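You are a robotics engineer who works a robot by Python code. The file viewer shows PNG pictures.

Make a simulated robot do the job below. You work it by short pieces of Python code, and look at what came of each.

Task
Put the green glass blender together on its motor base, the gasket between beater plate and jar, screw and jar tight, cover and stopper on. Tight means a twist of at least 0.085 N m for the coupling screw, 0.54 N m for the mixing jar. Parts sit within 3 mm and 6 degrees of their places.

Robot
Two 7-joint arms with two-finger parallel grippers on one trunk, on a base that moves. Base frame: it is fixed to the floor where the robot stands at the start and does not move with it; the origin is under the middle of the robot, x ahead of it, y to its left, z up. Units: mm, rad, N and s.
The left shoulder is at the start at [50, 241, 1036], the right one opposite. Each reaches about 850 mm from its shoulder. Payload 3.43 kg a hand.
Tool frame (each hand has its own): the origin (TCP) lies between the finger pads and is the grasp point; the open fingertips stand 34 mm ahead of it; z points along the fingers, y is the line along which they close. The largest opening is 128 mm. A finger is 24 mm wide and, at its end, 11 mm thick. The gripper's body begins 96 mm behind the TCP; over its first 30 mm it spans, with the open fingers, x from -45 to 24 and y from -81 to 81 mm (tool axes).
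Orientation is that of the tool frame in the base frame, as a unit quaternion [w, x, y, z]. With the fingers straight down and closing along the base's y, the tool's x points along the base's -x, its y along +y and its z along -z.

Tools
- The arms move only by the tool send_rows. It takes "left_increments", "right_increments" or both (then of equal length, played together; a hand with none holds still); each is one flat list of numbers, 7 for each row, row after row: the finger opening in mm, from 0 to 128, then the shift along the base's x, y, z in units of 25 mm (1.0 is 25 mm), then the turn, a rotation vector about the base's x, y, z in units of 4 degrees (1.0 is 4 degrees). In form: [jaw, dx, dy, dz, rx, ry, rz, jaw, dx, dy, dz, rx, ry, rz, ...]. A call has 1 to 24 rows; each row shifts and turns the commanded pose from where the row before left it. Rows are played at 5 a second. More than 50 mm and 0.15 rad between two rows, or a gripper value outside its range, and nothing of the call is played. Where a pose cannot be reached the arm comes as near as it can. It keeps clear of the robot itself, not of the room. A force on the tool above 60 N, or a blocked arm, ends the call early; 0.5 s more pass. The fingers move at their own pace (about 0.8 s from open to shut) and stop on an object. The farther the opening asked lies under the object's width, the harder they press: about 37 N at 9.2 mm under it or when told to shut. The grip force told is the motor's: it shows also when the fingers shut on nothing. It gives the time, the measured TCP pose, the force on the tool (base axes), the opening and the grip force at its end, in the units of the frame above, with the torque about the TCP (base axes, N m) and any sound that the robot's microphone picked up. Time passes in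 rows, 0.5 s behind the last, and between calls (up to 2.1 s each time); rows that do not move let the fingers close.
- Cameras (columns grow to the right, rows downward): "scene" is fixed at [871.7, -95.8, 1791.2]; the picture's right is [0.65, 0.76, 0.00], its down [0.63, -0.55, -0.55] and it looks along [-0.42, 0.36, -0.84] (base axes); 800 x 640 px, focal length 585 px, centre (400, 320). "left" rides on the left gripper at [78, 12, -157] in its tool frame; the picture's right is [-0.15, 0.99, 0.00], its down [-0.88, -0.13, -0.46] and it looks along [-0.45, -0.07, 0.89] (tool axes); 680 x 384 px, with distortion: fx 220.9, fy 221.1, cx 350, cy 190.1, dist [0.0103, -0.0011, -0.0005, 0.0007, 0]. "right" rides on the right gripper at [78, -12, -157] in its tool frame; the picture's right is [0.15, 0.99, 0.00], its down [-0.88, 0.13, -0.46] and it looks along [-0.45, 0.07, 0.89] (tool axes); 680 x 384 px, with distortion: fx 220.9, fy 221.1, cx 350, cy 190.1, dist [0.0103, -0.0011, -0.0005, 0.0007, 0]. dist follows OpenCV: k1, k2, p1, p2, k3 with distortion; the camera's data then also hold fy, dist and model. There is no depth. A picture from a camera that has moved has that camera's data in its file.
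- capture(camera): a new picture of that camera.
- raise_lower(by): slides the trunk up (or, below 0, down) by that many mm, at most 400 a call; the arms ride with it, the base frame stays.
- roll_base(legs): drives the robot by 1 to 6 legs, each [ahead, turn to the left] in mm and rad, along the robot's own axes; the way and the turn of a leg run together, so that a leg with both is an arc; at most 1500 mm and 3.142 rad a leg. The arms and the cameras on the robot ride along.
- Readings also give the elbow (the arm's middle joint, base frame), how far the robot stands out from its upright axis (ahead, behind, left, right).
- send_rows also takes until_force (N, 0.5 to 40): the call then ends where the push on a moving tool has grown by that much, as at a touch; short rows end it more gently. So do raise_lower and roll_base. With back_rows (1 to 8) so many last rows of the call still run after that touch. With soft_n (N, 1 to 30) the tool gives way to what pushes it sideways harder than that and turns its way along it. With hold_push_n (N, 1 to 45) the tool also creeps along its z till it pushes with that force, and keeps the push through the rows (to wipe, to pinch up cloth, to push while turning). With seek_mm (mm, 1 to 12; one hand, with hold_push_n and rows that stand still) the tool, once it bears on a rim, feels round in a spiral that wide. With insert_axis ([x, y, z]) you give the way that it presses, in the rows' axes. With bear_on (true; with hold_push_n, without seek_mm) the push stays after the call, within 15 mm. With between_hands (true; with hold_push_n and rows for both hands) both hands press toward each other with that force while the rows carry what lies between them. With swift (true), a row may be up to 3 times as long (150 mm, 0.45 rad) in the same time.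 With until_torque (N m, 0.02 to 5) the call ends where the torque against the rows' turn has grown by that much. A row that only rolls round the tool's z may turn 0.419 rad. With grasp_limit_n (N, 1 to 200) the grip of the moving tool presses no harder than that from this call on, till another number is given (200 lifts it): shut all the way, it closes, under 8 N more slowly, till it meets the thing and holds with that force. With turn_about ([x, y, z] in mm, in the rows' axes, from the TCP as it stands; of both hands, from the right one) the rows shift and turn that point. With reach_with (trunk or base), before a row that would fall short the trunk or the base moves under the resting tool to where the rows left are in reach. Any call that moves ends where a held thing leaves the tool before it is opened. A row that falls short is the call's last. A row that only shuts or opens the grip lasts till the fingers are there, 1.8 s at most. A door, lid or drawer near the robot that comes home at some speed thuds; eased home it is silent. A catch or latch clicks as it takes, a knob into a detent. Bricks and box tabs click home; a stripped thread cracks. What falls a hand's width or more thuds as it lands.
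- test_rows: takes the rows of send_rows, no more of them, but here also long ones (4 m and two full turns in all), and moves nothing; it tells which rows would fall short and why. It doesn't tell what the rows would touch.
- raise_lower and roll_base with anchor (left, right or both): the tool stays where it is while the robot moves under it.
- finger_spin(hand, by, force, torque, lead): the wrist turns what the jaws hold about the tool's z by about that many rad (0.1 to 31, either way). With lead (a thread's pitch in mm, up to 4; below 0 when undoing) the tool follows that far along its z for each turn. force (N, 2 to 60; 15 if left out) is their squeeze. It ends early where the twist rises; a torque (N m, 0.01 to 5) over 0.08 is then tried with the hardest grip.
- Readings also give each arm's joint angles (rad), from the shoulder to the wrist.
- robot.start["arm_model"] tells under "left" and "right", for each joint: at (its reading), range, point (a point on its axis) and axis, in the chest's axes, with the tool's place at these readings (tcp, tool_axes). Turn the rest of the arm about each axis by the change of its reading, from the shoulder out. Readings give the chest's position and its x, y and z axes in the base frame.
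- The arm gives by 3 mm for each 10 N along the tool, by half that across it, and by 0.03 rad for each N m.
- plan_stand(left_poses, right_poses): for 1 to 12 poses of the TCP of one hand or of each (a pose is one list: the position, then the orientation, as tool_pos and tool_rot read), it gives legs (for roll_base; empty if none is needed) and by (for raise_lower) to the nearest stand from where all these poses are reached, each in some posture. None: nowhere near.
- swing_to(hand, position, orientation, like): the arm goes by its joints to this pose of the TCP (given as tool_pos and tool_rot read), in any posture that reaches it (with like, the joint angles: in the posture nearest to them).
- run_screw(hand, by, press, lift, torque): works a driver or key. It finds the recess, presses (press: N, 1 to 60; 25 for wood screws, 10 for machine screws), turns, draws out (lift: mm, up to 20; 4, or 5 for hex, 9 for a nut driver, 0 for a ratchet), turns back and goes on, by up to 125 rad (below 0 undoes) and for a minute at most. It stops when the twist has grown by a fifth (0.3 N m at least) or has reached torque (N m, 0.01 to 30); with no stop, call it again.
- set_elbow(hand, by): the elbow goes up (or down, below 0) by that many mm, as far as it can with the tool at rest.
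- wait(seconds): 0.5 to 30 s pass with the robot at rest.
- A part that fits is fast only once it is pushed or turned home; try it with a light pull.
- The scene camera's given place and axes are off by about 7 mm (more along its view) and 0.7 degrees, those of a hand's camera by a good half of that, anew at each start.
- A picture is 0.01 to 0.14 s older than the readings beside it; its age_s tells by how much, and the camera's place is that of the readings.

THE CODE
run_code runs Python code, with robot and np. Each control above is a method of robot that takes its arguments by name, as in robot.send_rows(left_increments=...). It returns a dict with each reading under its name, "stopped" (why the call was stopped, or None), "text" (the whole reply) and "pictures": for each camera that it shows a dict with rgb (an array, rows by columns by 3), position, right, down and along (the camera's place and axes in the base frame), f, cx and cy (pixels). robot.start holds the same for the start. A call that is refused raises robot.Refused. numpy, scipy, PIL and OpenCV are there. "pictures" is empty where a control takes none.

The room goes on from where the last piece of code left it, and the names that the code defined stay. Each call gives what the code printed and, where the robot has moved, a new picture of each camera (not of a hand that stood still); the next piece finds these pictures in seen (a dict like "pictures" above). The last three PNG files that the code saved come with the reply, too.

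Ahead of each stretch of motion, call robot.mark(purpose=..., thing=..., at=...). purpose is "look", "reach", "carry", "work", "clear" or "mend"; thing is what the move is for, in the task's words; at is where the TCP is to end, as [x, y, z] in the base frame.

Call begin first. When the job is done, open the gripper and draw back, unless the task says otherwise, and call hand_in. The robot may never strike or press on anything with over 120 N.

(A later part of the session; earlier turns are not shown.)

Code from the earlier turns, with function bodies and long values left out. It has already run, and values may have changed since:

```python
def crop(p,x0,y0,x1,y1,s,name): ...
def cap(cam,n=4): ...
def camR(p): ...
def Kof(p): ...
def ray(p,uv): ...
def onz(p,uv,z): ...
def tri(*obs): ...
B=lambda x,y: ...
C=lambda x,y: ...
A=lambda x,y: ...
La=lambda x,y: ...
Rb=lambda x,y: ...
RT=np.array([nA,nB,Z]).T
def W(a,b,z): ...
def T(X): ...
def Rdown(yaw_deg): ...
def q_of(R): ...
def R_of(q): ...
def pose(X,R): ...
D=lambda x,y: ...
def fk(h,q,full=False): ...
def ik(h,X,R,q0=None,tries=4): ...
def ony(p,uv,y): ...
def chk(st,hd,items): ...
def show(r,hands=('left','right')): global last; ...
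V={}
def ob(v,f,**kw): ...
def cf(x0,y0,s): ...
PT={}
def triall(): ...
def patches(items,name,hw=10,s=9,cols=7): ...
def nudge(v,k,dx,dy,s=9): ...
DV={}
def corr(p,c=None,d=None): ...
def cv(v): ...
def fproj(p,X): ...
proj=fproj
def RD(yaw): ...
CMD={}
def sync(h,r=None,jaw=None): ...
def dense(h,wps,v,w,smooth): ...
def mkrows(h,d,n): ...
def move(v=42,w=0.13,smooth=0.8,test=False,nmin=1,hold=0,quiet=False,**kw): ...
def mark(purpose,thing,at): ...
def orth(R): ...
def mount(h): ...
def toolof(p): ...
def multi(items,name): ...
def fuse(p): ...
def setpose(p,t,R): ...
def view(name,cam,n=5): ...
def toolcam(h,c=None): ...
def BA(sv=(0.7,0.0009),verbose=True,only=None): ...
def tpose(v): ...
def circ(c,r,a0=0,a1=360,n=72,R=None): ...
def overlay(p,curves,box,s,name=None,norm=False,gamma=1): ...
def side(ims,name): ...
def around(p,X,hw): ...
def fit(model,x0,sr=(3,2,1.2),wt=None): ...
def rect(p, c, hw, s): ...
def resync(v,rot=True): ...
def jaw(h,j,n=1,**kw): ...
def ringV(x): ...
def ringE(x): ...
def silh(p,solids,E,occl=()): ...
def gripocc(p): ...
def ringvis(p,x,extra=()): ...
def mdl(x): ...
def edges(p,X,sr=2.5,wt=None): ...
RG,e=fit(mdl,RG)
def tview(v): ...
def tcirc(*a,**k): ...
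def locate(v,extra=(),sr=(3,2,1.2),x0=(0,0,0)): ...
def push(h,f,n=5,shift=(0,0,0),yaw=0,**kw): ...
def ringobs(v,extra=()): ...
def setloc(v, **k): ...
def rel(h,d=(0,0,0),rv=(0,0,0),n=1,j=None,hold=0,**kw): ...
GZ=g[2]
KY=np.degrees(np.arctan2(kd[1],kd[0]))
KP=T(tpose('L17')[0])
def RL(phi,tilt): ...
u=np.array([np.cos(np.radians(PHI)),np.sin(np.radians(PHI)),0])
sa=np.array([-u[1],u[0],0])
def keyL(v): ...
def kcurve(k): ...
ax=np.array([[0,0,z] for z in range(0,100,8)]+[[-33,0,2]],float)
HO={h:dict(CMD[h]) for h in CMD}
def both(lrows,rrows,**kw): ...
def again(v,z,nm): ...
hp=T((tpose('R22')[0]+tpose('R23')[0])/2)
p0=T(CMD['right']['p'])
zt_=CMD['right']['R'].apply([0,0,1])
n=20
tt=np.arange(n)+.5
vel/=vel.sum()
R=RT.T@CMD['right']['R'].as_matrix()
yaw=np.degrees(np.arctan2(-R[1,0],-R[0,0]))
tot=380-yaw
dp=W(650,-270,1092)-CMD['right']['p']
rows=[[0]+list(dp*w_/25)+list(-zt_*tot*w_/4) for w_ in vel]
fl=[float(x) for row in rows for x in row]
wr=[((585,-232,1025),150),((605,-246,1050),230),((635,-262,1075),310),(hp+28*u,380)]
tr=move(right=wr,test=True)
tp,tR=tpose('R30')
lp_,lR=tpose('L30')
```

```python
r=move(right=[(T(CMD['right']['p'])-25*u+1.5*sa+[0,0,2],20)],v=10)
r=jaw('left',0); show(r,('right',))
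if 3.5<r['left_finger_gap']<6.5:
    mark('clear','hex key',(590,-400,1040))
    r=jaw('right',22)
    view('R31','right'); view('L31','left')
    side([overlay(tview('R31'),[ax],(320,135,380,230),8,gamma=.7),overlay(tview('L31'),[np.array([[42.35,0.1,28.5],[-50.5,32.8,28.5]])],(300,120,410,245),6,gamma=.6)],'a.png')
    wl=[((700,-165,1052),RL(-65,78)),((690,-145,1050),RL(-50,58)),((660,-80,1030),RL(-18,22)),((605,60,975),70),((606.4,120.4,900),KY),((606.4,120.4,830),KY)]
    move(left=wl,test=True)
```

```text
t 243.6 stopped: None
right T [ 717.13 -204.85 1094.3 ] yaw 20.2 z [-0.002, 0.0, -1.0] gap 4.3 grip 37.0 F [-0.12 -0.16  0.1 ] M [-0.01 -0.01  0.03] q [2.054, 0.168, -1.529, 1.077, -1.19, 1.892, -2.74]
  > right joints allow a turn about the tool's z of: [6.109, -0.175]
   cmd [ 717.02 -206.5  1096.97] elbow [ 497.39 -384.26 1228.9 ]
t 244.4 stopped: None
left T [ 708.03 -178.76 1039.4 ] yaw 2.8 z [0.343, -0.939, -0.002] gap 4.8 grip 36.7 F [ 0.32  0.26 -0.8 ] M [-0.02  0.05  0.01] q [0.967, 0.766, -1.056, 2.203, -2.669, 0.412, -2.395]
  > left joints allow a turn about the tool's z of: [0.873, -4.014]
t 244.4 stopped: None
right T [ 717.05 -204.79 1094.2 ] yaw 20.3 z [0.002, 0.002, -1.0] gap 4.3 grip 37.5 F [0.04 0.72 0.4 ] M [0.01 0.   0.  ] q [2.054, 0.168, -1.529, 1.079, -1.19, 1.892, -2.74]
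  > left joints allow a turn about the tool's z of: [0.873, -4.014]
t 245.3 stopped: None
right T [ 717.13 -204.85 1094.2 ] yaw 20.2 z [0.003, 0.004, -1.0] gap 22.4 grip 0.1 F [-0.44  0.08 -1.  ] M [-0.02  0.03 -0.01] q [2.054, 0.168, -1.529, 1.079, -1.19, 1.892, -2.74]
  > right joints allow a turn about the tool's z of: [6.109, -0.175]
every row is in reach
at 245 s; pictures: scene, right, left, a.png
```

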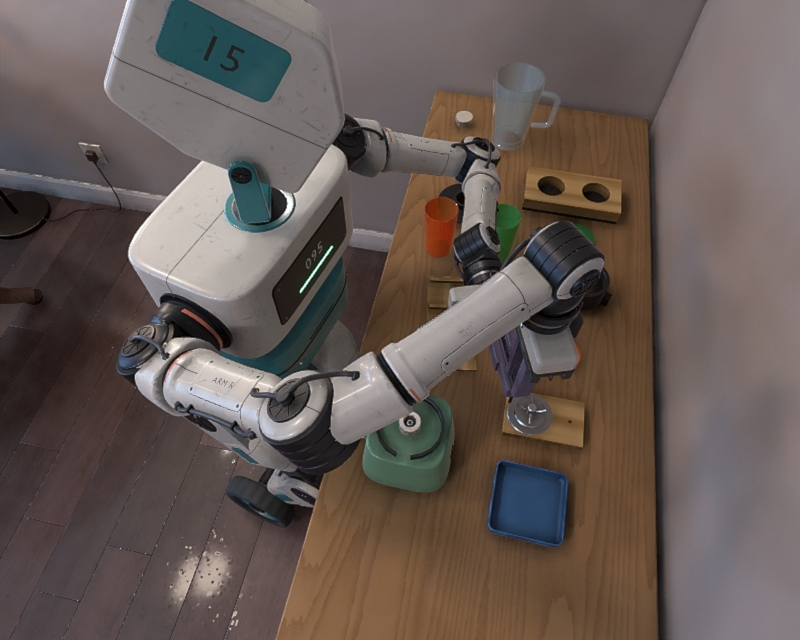

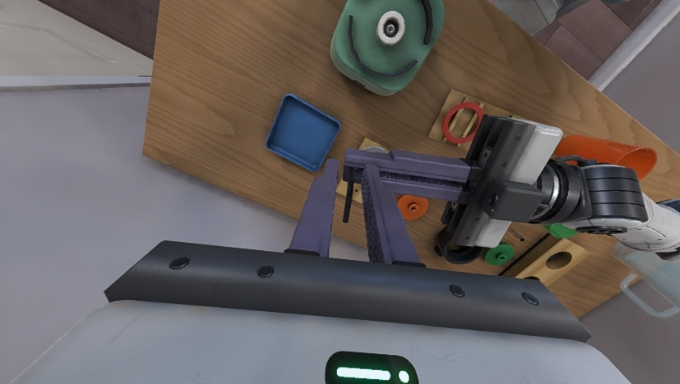

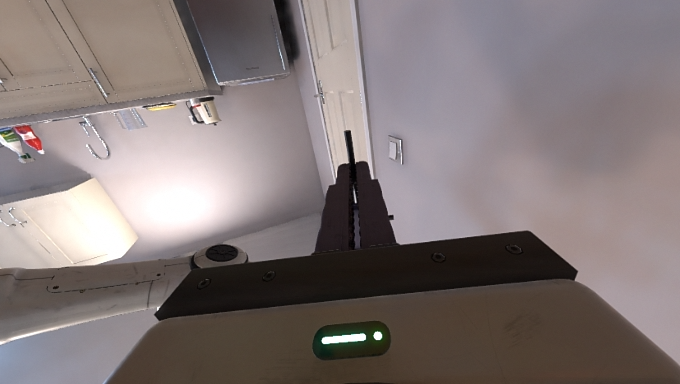

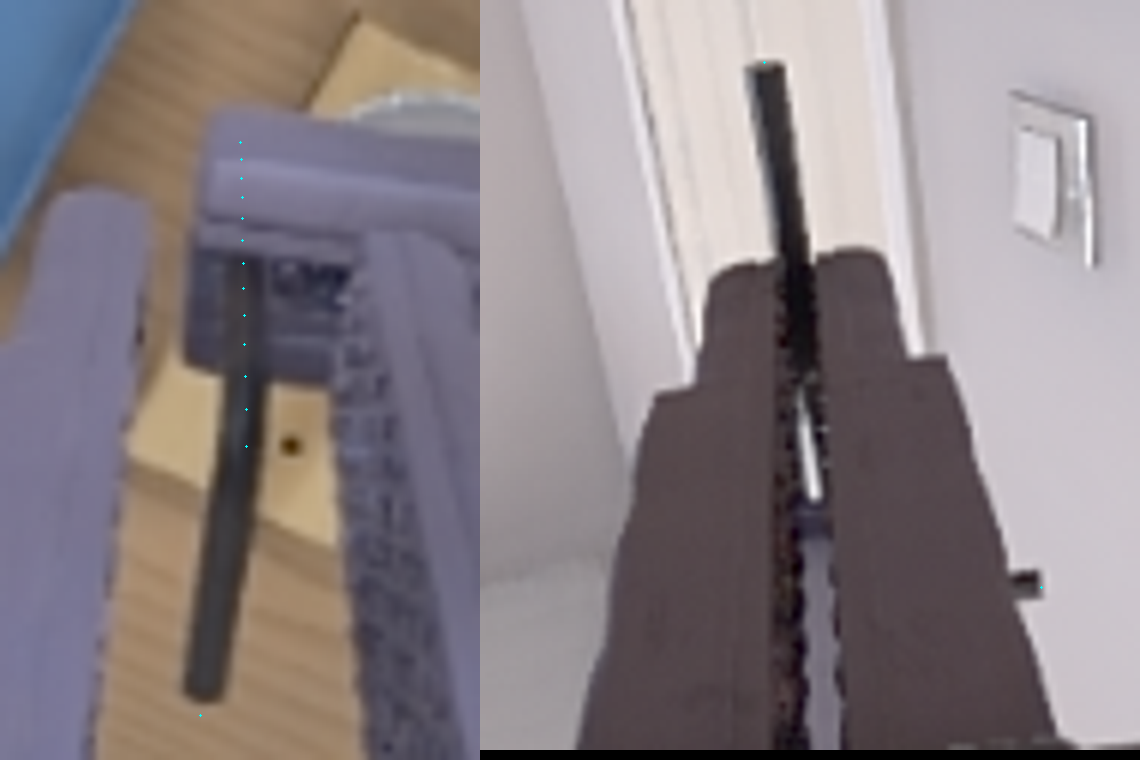

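```python
def duo(first,wf,second,ws,delay,v=42,w=0.13,**kw):
    df=dense(first,wf,v,w,.8); ds=dense(second,ws,v,w,.8)
    nf=int(np.ceil(df['s'][-1]+2.5)); ns=int(np.ceil(ds['s'][-1]+2.5)); n=max(nf,ns+delay)
    rf,sf=mkrows(first,df,nf); rs,ss=mkrows(second,ds,ns)
    rows={first:rf+[[rf[-1][0]]+[0]*6]*(n-nf),second:[[CMD[second]['j']]+[0]*6]*delay+rs+[[rs[-1][0]]+[0]*6]*(n-ns-delay)}
    for i in range(0,n,24):
        r=both(rows['left'][i:i+24],rows['right'][i:i+24],**kw)
        if r['stopped']: break
    CMD[first]=dict(sf[-1]); CMD[second]=dict(ss[-1]); show(r); print('elbows',T(r['left_elbow']),T(r['right_elbow']))
    if r['stopped']: sync('left'); sync('right')
    return r
resync('R31'); resync('L31')
rp=T(CMD['right']['p'])
mark('carry','hex key',KP)
r=duo('right',[(rp-70*sa,20),((565,-430,965),-10,40)],'left',[((700,-168,1056),RL(-66,78)),((690,-145,1052),RL(-52,58))],5)
if T(r['left_elbow'])[2]>1020 and not r['stopped']:
    r=move(left=wl[2:],w=0.145)
    view('L32','left'); print(T(tpose('L32')[0]))
```

```text
resync [ 0.2   0.91 -2.03] [ 3.24 -1.77  4.04]
resync [ 2.62 -1.09  0.87] [0.62 3.58 1.69]
t 248.2 stopped: None
left T [ 689.5  -144.77 1049.5 ] yaw -52.3 z [0.523, -0.669, -0.527] gap 4.8 grip 37.4 F [ 0.72 -0.04 -0.8 ] M [0.01 0.01 0.03] q [1.482, 0.639, -1.119, 2.295, -2.183, 1.312, -2.187]
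right T [ 564.14 -431.44  963.  ] yaw -9.6 z [-0.001, -0.002, -1.0] gap 38.2 grip 0.1 F [-0.74 -0.32 -0.3 ] M [ 0.    0.04 -0.01] q [1.96, 1.122, -1.653, 1.967, -1.309, 1.756, -2.339]
  > left joints allow a turn about the tool's z of: [2.269, -5.934]
  > right joints allow a turn about the tool's z of: [5.411, -0.698]
elbows [ 638.01  282.04 1068.4 ] [ 318.86 -590.75 1140.4 ]
t 254.2 stopped: None
left T [605.74 121.06 828.2 ] yaw 99.3 z [-0.001, 0.002, -1.0] gap 4.8 grip 36.7 F [-0.18 -0.24  0.  ] M [ 0.01 -0.01 -0.02] q [1.649, 1.162, -1.733, 2.379, -1.613, 1.487, 0.035]
  > left joints allow a turn about the tool's z of: [2.967, -2.967]
   cmd [606.4 120.4 830. ] elbow [ 548.22  415.56 1093.3 ]
[605.78 121.3  829.72]
at 254 s; pictures: scene, right, left
```

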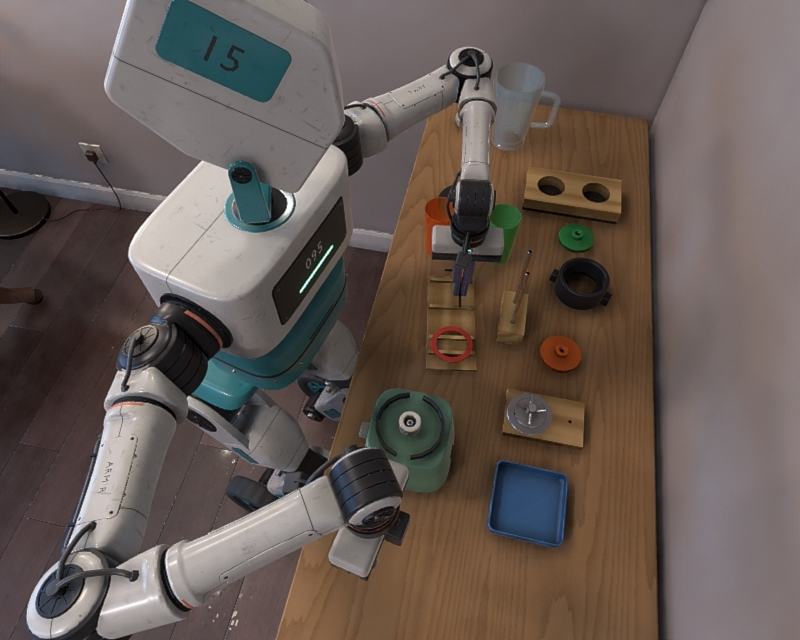

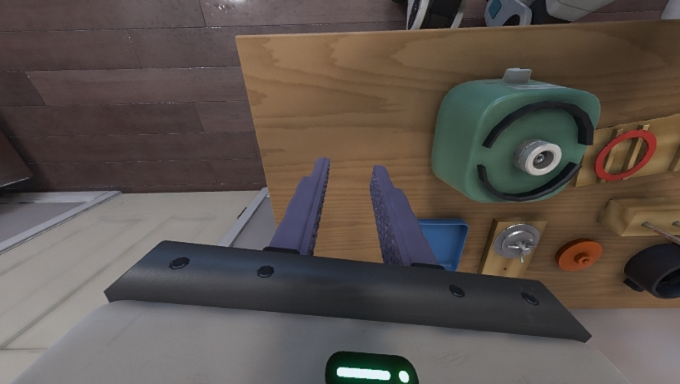

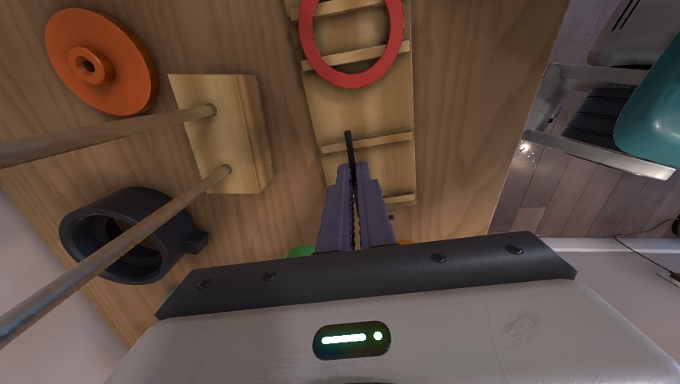

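```python
resync('L32')
r=move(left=[((606.6,120.2,805),KY)],v=12,quiet=True)
r=move(left=[((606.6,120.2,798),KY)],v=1.5,until_force=3)
mark('clear','hex key',(606,120,880))
r=jaw('left',20)
view('R33','right'); setloc('R33'); ringobs('R33')
side([overlay(cv('L16'),[],(70,165,225,275),5,gamma=.5),overlay(cv('S0'),[],(545,252,617,315),9,gamma=.5)],'a.png')
side([overlay(cv('L18'),[],(105,165,235,260),5,gamma=.5),overlay(cv('L4'),[],(548,36,680,170),5,gamma=.5)],'b.png')
side([overlay(cv('L0'),[],(570,140,680,225),6,gamma=.5),overlay(cv('R25'),[],(65,200,165,275),7,gamma=.5)],'c.png')
```

```text
resync [-0.62  0.9  -0.28] [ 1.75  1.26 -4.57]
t 255.4 stopped: None
  > left joints allow a turn about the tool's z of: [2.967, -2.967]
t 256.9 stopped: stopped in row 5 (left hand): the force on the tool changed by as much as was asked; the commanded pose now lies on the row's line, as far along as the tool got
left T [607.27 118.77 803.1 ] yaw 99.8 z [-0.003, 0.001, -1.0] gap 4.8 grip 37.1 F [0.1 0.3 1.2] M [-0.04 -0.01 -0.03] q [1.583, 1.147, -1.766, 2.363, -1.696, 1.44, 0.054]
  > left joints allow a turn about the tool's z of: [2.967, -2.967]
  > stopped in row 5 (left hand): the force on the tool changed by as much as was asked; the commanded pose now lies on the row's line, as far along as the tool got
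   cmd [607.27 118.77 803.1 ] elbow [ 552.    410.95 1080.8 ]
t 257.6 stopped: None
left T [607.27 118.77 803.1 ] yaw 99.8 z [-0.003, 0.001, -1.0] gap 19.6 grip 0.1 F [0.  0.  0.8] M [ 0.02  0.03 -0.02] q [1.583, 1.147, -1.766, 2.363, -1.696, 1.44, 0.054]
  > left joints allow a turn about the tool's z of: [2.967, -2.967]
locate R33 [ 564.83 -430.63  964.14] shift [-0.26 -0.23 -0.56] res 0.10 39 cmd [ 565. -430.  965.]
at 258 s; pictures: scene, left, a.png, b.png, c.png
```

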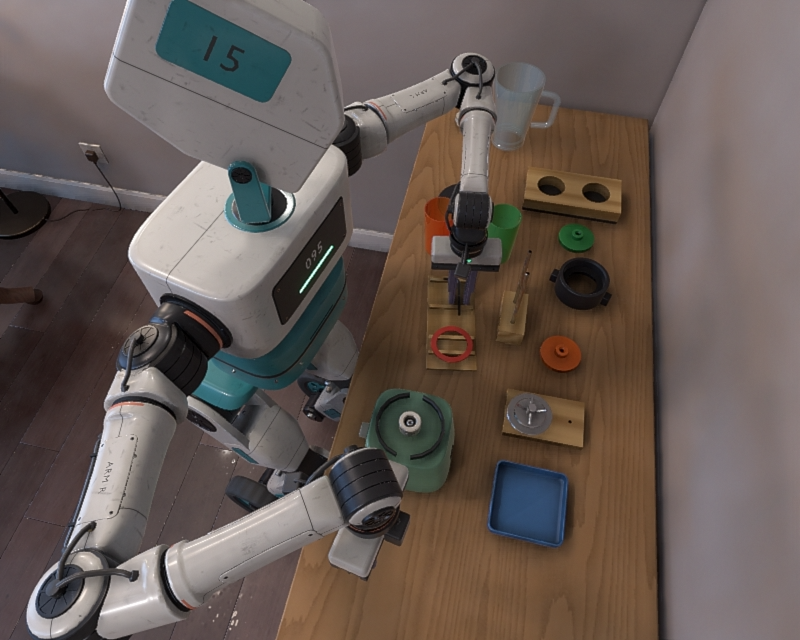

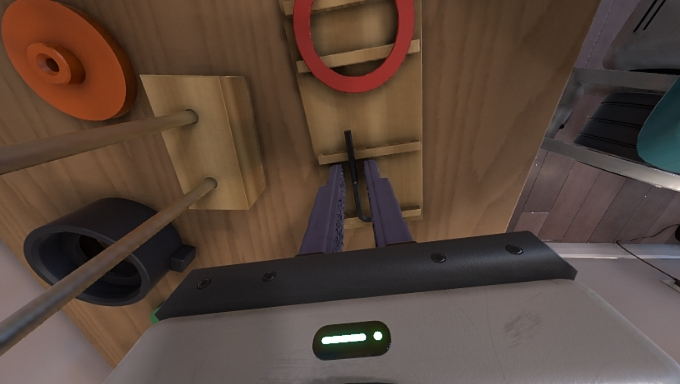

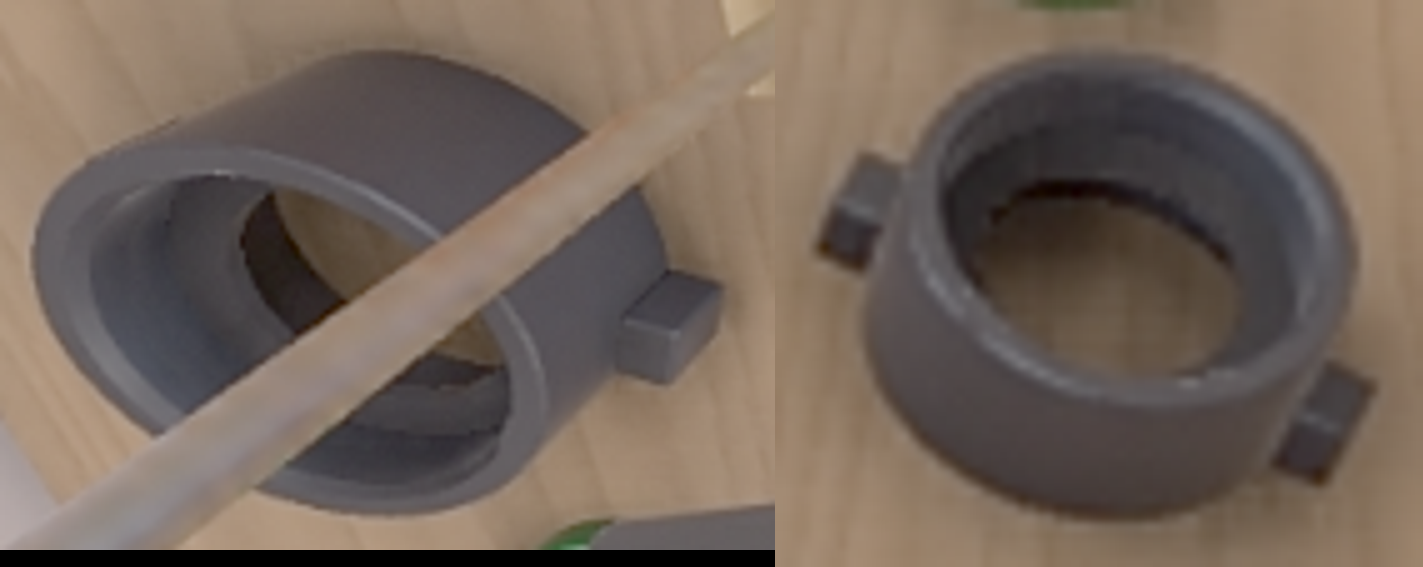

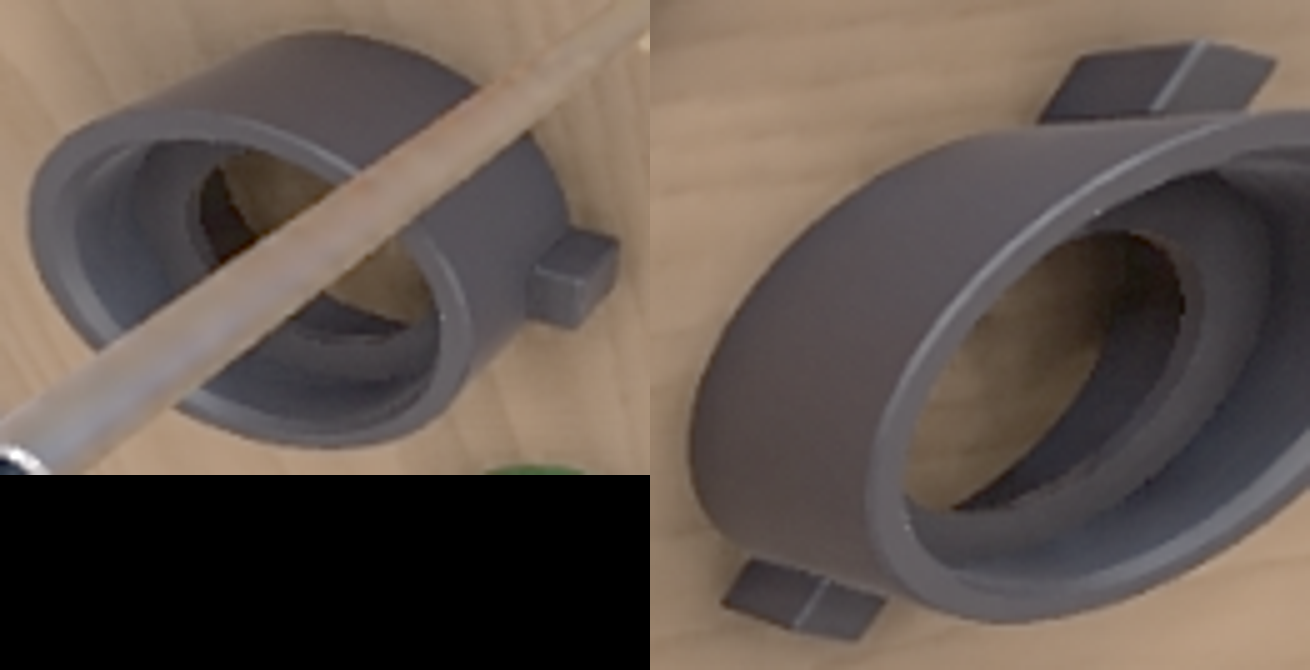

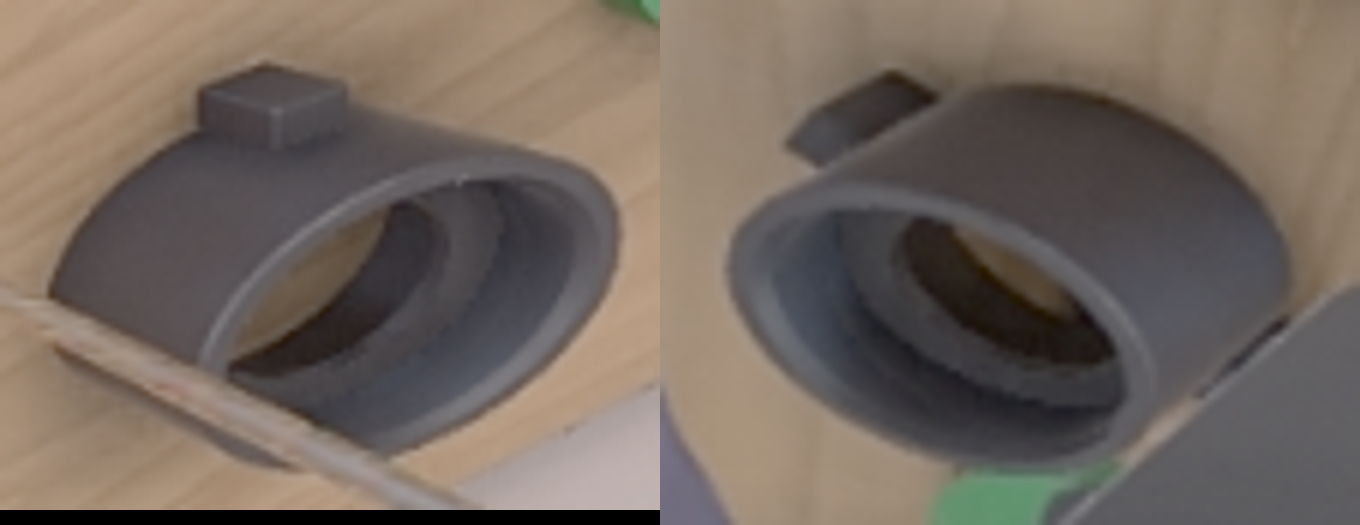

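```python
ob('L16',cf(70,165,5),lugA=(670,330),lugB=(668,381))
ob('L18',cf(105,165,5),lugA=(577,283),lugB=(575,327))
ob('L4',cf(548-130,36,5),lugA=(1202,42),lugB=(1276,61),lugC=(796,628),lugD=(860,638))
ob('L0',cf(570,140,6),lugA=(276,109),lugB=(346,88))
ob('S0',cf(545-775/9,252,9),lugA=(838,198),lugB=(866,153),lugC=(1350,436),lugD=(1376,385))
BA(only=['lugA','lugB','lugC','lugD','L4','L18','L0','R25','R27','R28','R33','hub'])
g=np.mean([T(PT['g%d'%i]) for i in range(4)],0); RG[:2]=g[:2]; RG[5:7]+=g[2]-GZ; GZ=g[2]; MC=RG[:2].copy(); print(RG)
def arcs(c,r,n=24,R=None): return [circ(c,r,i*360/n+1,(i+1)*360/n-1,5,R) for i in range(n)]
def fitsil(views,circles,x0,sr=(5,3,1.5),wt=None,occ={}):
    x=np.array(x0,float); qs={v:(cv(v) if isinstance(v,str) else v) for v in views}
    for s_ in sr:
        E=lambda x:[a for c in circles(x) for a in arcs(*c)]
        vi={v:silh(qs[v],[np.concatenate(E(x))],E(x),gripocc(qs[v])+occ.get(v,[])) for v in views}
        def m(x):
            e=E(x); return [(qs[v],e[i]) for v in views for i in vi[v]]
        x,er=fit(m,x,(s_,),wt)
    return x,er
lug=np.array([T(PT['lug'+k]) for k in 'ABCD']); print(lug.mean(0), np.degrees(np.arctan2(*(lug[2]+lug[3]-lug[0]-lug[1])[1::-1])))
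CO,e=fitsil(['L16','L18','L4','L0','S0'],lambda x:[([x[0],x[1],x[2]],x[4]),([x[0],x[1],x[3]],x[4])],[*lug.mean(0)[:2],756,805,50]); print('collar',CO,e)
GA,e=fitsil(['L16','L18','L9','L1','R4','S0'],lambda x:[([x[0],x[1],x[2]],x[4]),([x[0],x[1],x[3]],x[4])],[612,8,771,774,39],wt=(1,-1,0)); print('gasket',GA,e)
x,e=fit(lambda x:[(cv(v),circ([GA[0],GA[1],GA[3]],x[0])) for v in ('L1','L18')],[30],wt=(1,-1,0)); print('gasket inner',x,e)
PL,e=fitsil(['L4','L5','R8','R25','S0'],lambda x:[([x[0],x[1],x[2]],x[4]),([x[0],x[1],x[3]],x[4])],[779,-113.3,774,777,39]); print('plate',PL,e)
cs=[circ([*CO[:2],CO[3]+1],CO[4]),circ([*CO[:2],CO[3]-2],42),circ([*CO[:2],781],42),circ([*CO[:2],781],33),circ([*CO[:2],755],33)]
side([overlay(cv('L16'),cs,(70,165,225,275),5,gamma=.5),overlay(cv('L4'),cs,(548,36,680,170),5,gamma=.5)],'a.png')
cs=[circ([*PL[:2],PL[3]],PL[4]),circ([*PL[:2],PL[3]],28),circ([*PL[:2],PL[3]+5],26),circ([*PL[:2],804.3],8,n=20)]
side([overlay(cv('R8'),cs,(472,150,556,225),9),overlay(cv('R25'),cs,(165,85,235,155),9)],'b.png')
```

```text
scene [ 4.34 -2.45  6.26  8.37  5.2   4.59] +- [1.94 1.84 1.43 1.67 1.78 1.32]
left [ -3.79  -0.13  -2.7  -10.57   2.06  -1.79] +- [0.34 0.33 0.59 1.05 1.11 1.08]
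right [-1.18 -1.43  5.45 -3.78 -2.87 -4.26] +- [0.34 0.4  0.59 1.61 1.23 1.03]
L0 [-0.29 -0.05 -0.83 -0.22  0.01 -0.14] rms 0.38 []
L18 [-0.65 -0.54 -0.32 -0.21  0.42 -0.21] rms 0.38 []
L4 [ 0.33 -0.37  0.31 -0.08  0.27  0.04] rms 0.32 []
R25 [-0.45 -0.83 -0.36 -0.35  0.19  0.05] rms 0.09 []
R27 [-0.63 -0.24 -0.08 -0.11  0.22  0.16] rms 0.10 []
R28 [-0.8  -0.44 -0.37 -0.2   0.36 -0.1 ] rms 0.15 []
R33 [ 0.77  0.5  -0.39  0.13 -0.44 -0.2 ] rms 0.09 []
hub [ 778.05 -113.32  804.97] [0.36 0.38 0.77]
lugA [790.78 218.01 782.2 ] [0.55 0.87 0.98]
lugB [796.24 234.4  781.78] [0.56 0.89 1.  ]
lugC [912.65 175.07 781.97] [0.96 3.22 3.24]
lugD [917.47 190.65 783.23] [0.99 3.26 3.12]
[ 572.35 -221.64    0.06   53.43   58.24  863.56  875.43   11.97]
[854.29 204.53 782.3 ] -19.62818430964536
collar [854.75 205.39 759.57 807.96  51.58] 0.17967247473429385
gasket [610.87   5.92 774.01 774.01  41.85] 0.19261507209423195
gasket inner [30.62] 0.19262478010158113
plate [ 778.01 -113.28  777.4   777.47   41.22] 0.294703138765695
at 258 s; pictures: a.png, b.png
```

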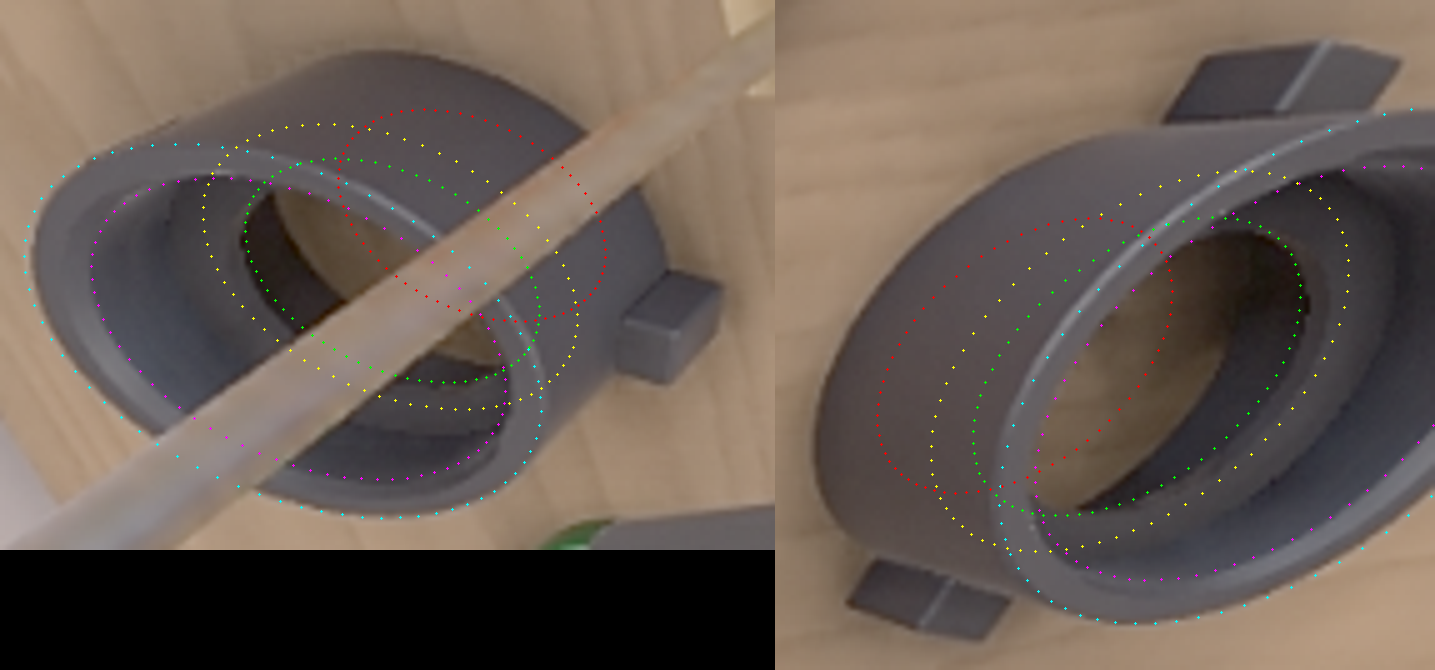

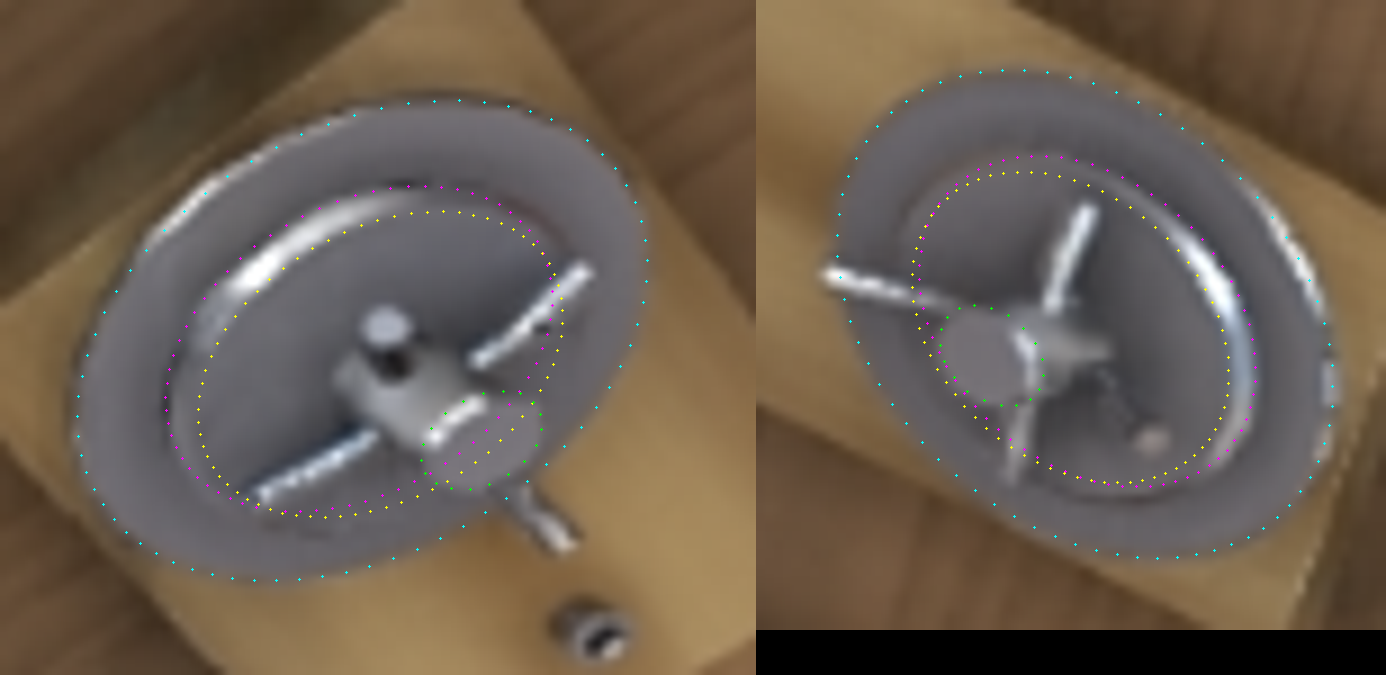

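```python
CMD['left']['p']=W(606.8,119.8,801.5); CMD['left']['R']=RD(KY)
mark('reach','jar collar',(*CO[:2],820))
wp=[((606,122,890),100,24),((640,195,950),100,50),((810,205,950),100,124),((*CO[:2],870),100,124)]
move(left=wp,test=True)
r=move(left=wp)
view('L34','left'); view('S34','scene')
q=cv('L34')
x,e=fitsil(['L34'],lambda x:[([x[0],x[1],CO[2]+x[2]],CO[4]),([x[0],x[1],CO[3]+x[2]],CO[4])],[*CO[:2],0]); print('collar',x,e,T(tpose('L34')[0])); C34=x
cs=[circ([*x[:2],CO[3]+x[2]],CO[4]),circ([*x[:2],CO[3]-2],43),circ([*x[:2],781],33)]+[PT['lug'+k] for k in 'ABCD']
overlay(q,cs,(265,85,445,245),7,'a.png',gamma=.5)
```

```text
every row is in reach
t 260.8 stopped: None
left T [852.47 203.61 872.6 ] yaw 100.1 z [-0.003, 0.001, -1.0] gap 124.4 grip 0.0 F [-0.07  1.06  0.1 ] M [0.01 0.   0.  ] q [1.648, 0.927, -1.613, 1.319, -1.532, 1.602, -0.775]
  > left joints allow a turn about the tool's z of: [2.094, -3.665]
   cmd [854.75 205.39 870.  ] elbow [ 596.62  362.21 1096.9 ]
collar [855.07 205.24   1.6 ] 0.09578913862808802 [853.63 203.75 873.67]
at 261 s; pictures: scene, left, a.png
```

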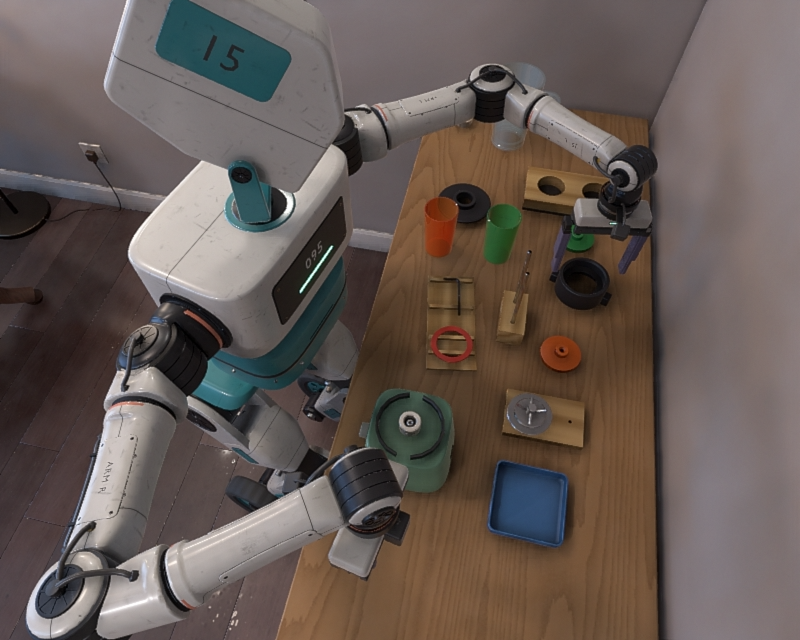

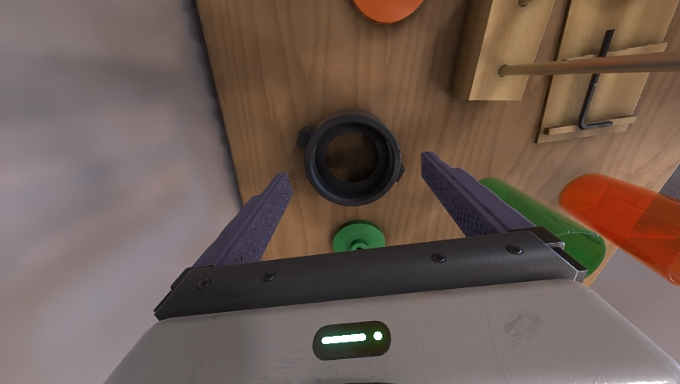

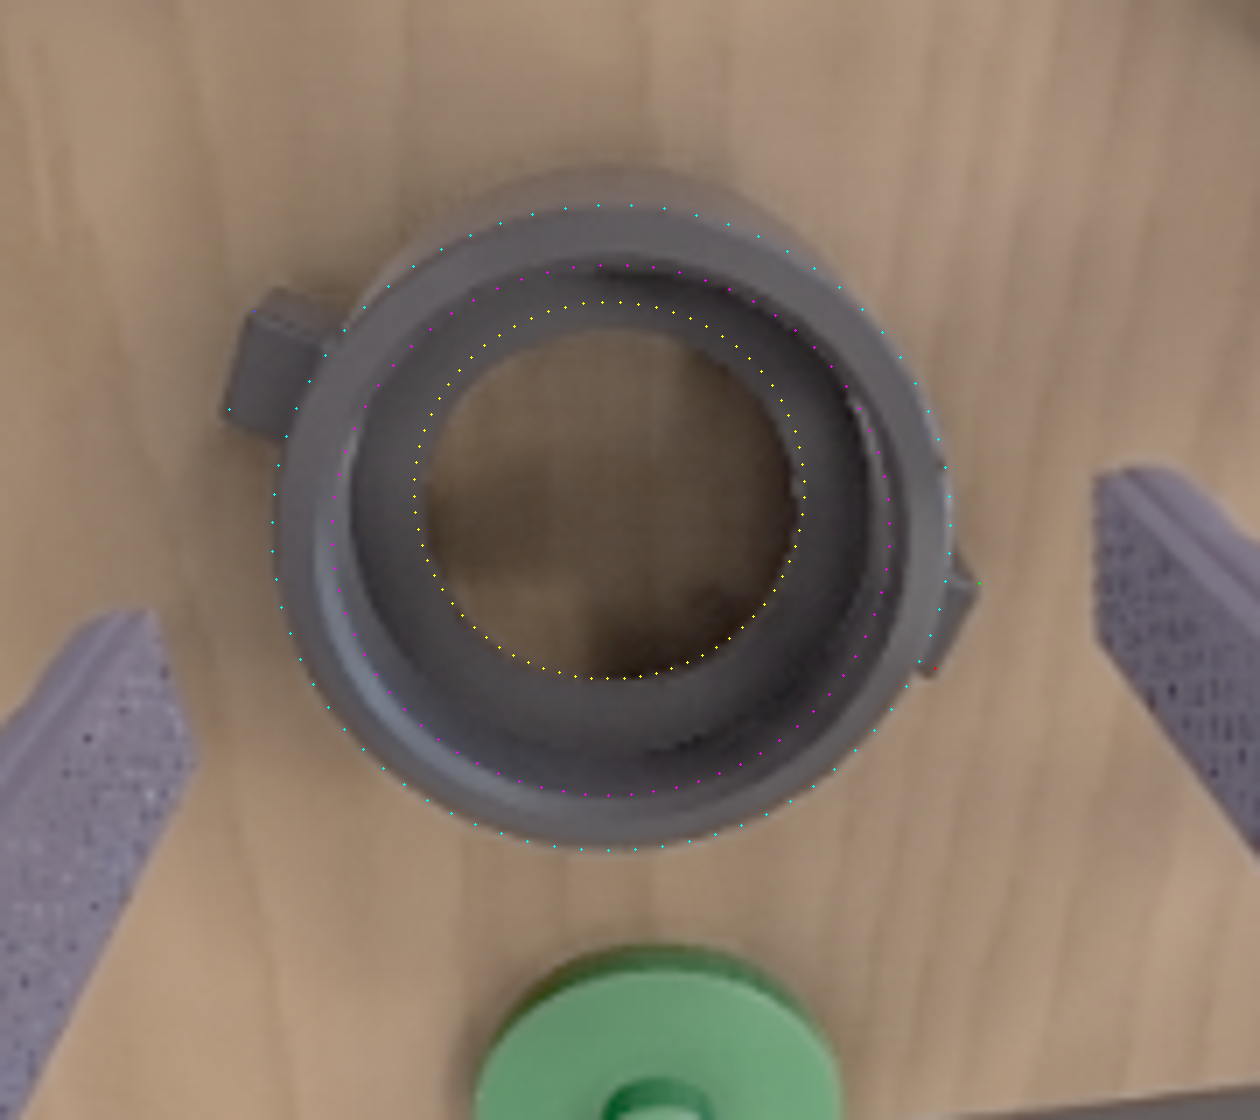

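```python
resync('L34')
r=move(left=[((*C34[:2],819),100,116)],v=20)
r=jaw('left',0)
view('L35','left')
if 98<r['left_finger_gap']<106:
    mark('carry','jar collar',(*MC,924))
    wp=[((855,200,930),100),((840,-30,1000),65),((610,-205,1000),32),((*MC,956),29.6)]
    move(left=wp,test=True)
    r=move(left=wp)
    view('L36','left'); view('R36','right'); view('S36','scene')
    side([overlay(cv('L36'),[],(270,85,440,245),5,gamma=.6),overlay(cv('R36'),[],(470,90,640,240),4,gamma=.7)],'a.png')
```

```text
resync [-1.12 -1.64  3.67] [1.84 2.75 2.5 ]
t 262.5 stopped: None
left T [856.77 204.49 816.2 ] yaw 100.0 z [-0.001, -0.005, -1.0] gap 117.3 grip 0.1 F [ 0.8 -0.1 -0.3] M [0.04 0.03 0.  ] q [1.573, 0.923, -1.676, 1.304, -1.538, 1.47, -0.789]
  > left joints allow a turn about the tool's z of: [2.094, -3.665]
   cmd [855.07 205.24 819.  ] elbow [ 598.01  360.9  1083.7 ]
t 263.6 stopped: None
left T [855.99 205.46 816.2 ] yaw 100.1 z [0.007, -0.0, -1.0] gap 103.0 grip 37.3 F [0.06 0.58 0.1 ] M [ 0.04 -0.    0.  ] q [1.574, 0.929, -1.676, 1.318, -1.545, 1.464, -0.778]
  > left joints allow a turn about the tool's z of: [2.094, -3.665]
every row is in reach
t 268.0 stopped: None
left T [ 573.92 -221.81  951.9 ] yaw 29.7 z [0.002, -0.006, -1.0] gap 103.0 grip 37.5 F [-0.44  0.08 -1.5 ] M [-0.02 -0.03  0.02] q [1.812, -0.054, -1.48, 1.529, -1.335, 1.651, -0.792]
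  > left joints allow a turn about the tool's z of: [2.094, -4.189]
   cmd [ 572.35 -221.64  956.  ] elbow [ 631.07   75.02 1158.7 ]
at 268 s; pictures: scene, left, a.png
```

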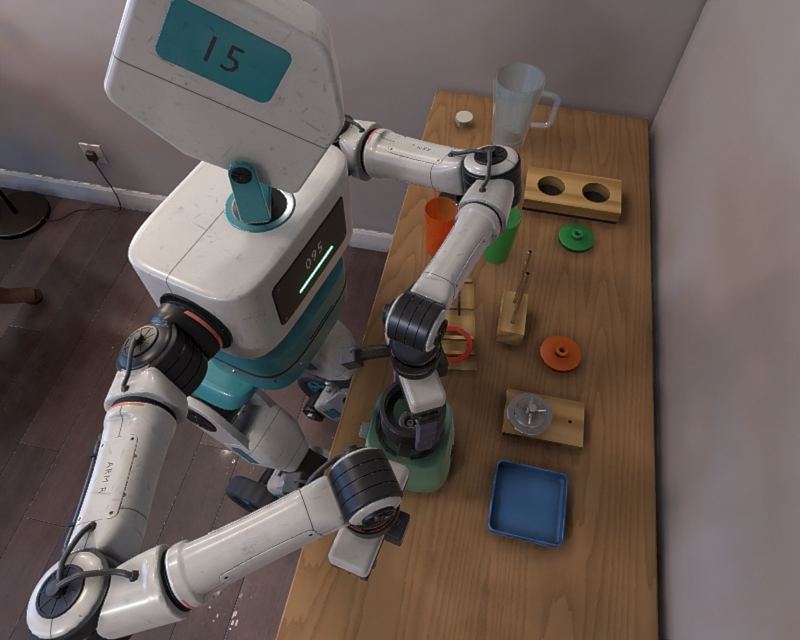

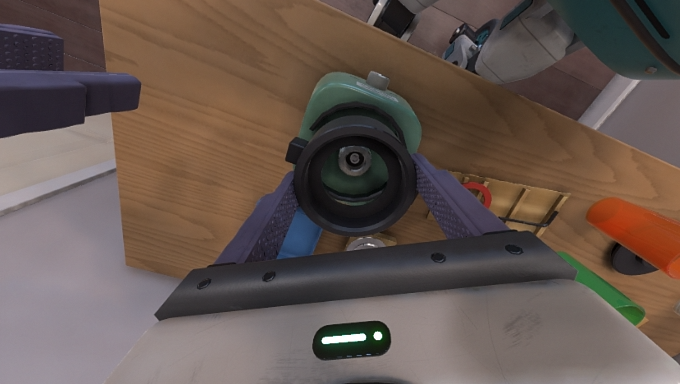

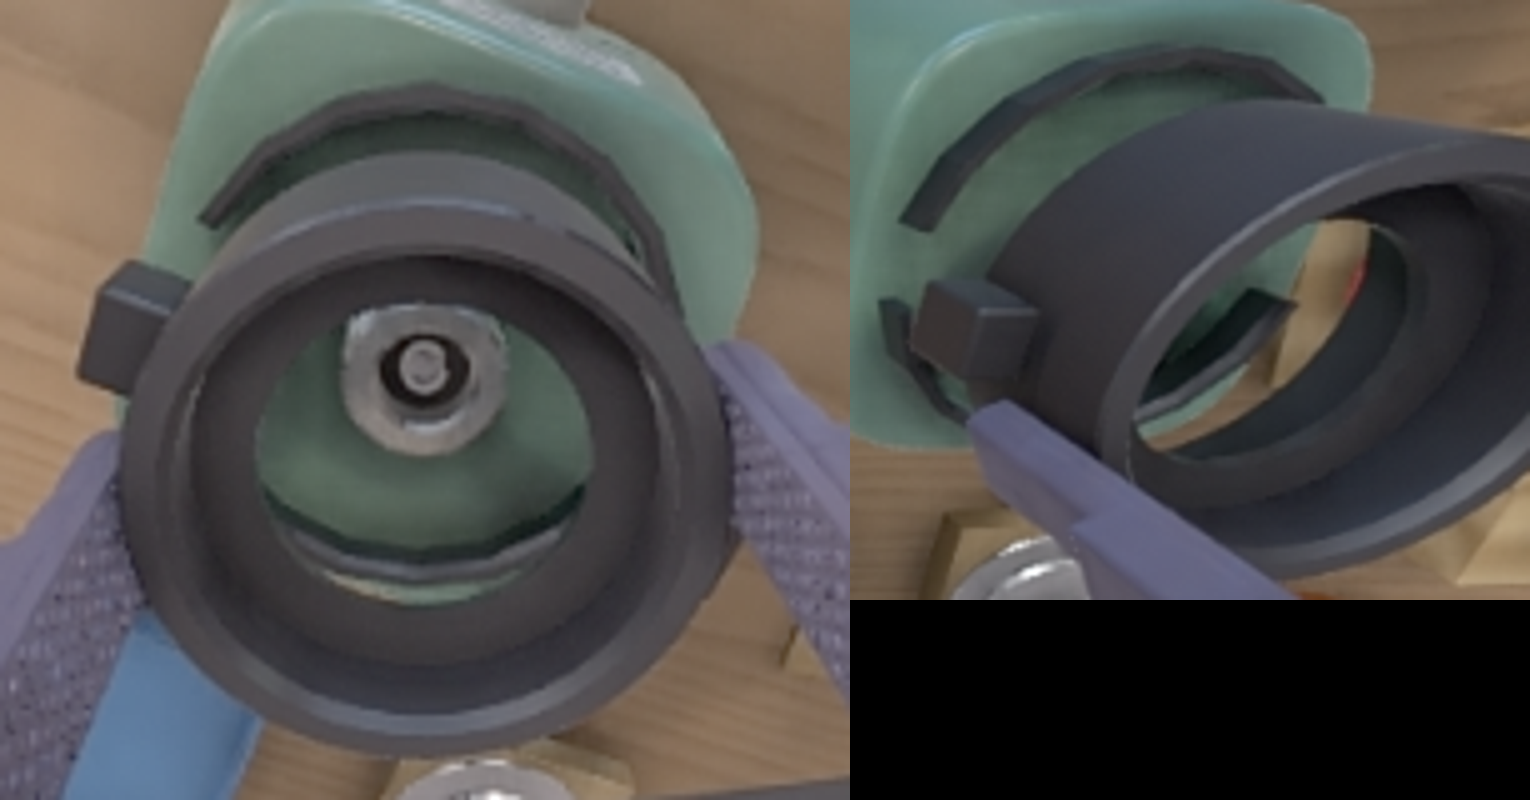

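```python
tp,tR=tpose('L36'); zt0=T(tp)[2]
hull=np.r_[circ([*MC,zt0-60],55),circ([*MC,zt0-6],55),circ([MC[0],MC[1]-58,zt0-58],14),circ([MC[0],MC[1]-58,zt0-32],14)]
setloc('R33')
t=setloc('L36',extra=[proj(cv('L36'),hull)])
def rview(v):
    q=cv('R33'); q['rgb']=V[v]['rgb']; return q
V['R36'].update({k:V['R33'][k] for k in ('position','right','down','along','tp','tR')}); DV['R36']=DV['R33']
fo=[proj(cv('R36'),np.array([[x,-y,z] for x in (-15,15) for y in (50,72) for z in (38,-60)])@tR.T+tp)]
x,e=fitsil(['L36','R36'],lambda x:[([x[0],x[1],x[2]],x[6]),([x[3],x[4],x[5]],x[6])],[*t[:2],t[2]-58,*t[:2],t[2]-9,51.5],sr=(3,2,1.2),occ={'R36':fo}); print(x,e)
f1=cf(270,85,5); f2=cf(470-850/4,90,4)
pa,ea=tri((cv('L36'),f1(101,289)),(cv('R36'),f2(982,312))); pb,eb=tri((cv('L36'),f1(78,374)),(cv('R36'),f2(966,380))); print(T(pa),ea,T(pb),eb)
m=T(pa+pb)/2-np.array([(x[0]+x[3])/2,(x[1]+x[4])/2,0]); print('lug dir',np.degrees(np.arctan2(m[1],m[0])))
cs=[circ(x[:3],x[6]),circ(x[3:6],x[6]),pa,pb]; CX=x
side([overlay(cv('L36'),cs,(270,85,440,245),5,gamma=.6),overlay(cv('R36'),cs,(470,90,680,240),4,gamma=.7)],'a.png')
```

```text
locate R33 [ 564.67 -430.58  964.05] shift [0.21 0.55 0.12] res 0.11 40 cmd [ 565. -430.  965.]
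locate L36 [ 574.4  -221.42  950.88] shift [-0.49 -0.    2.83] res 0.09 6 cmd [ 572.35 -221.64  956.  ]
[ 575.45 -221.08  897.02  575.42 -220.91  942.18   51.82] 0.09139313148552018
[ 566.86 -285.64  917.9 ] [0.46 0.46] [ 583.57 -285.55  919.32] [0.92 0.92]
lug dir -90.19360197976675
at 268 s; pictures: a.png
```

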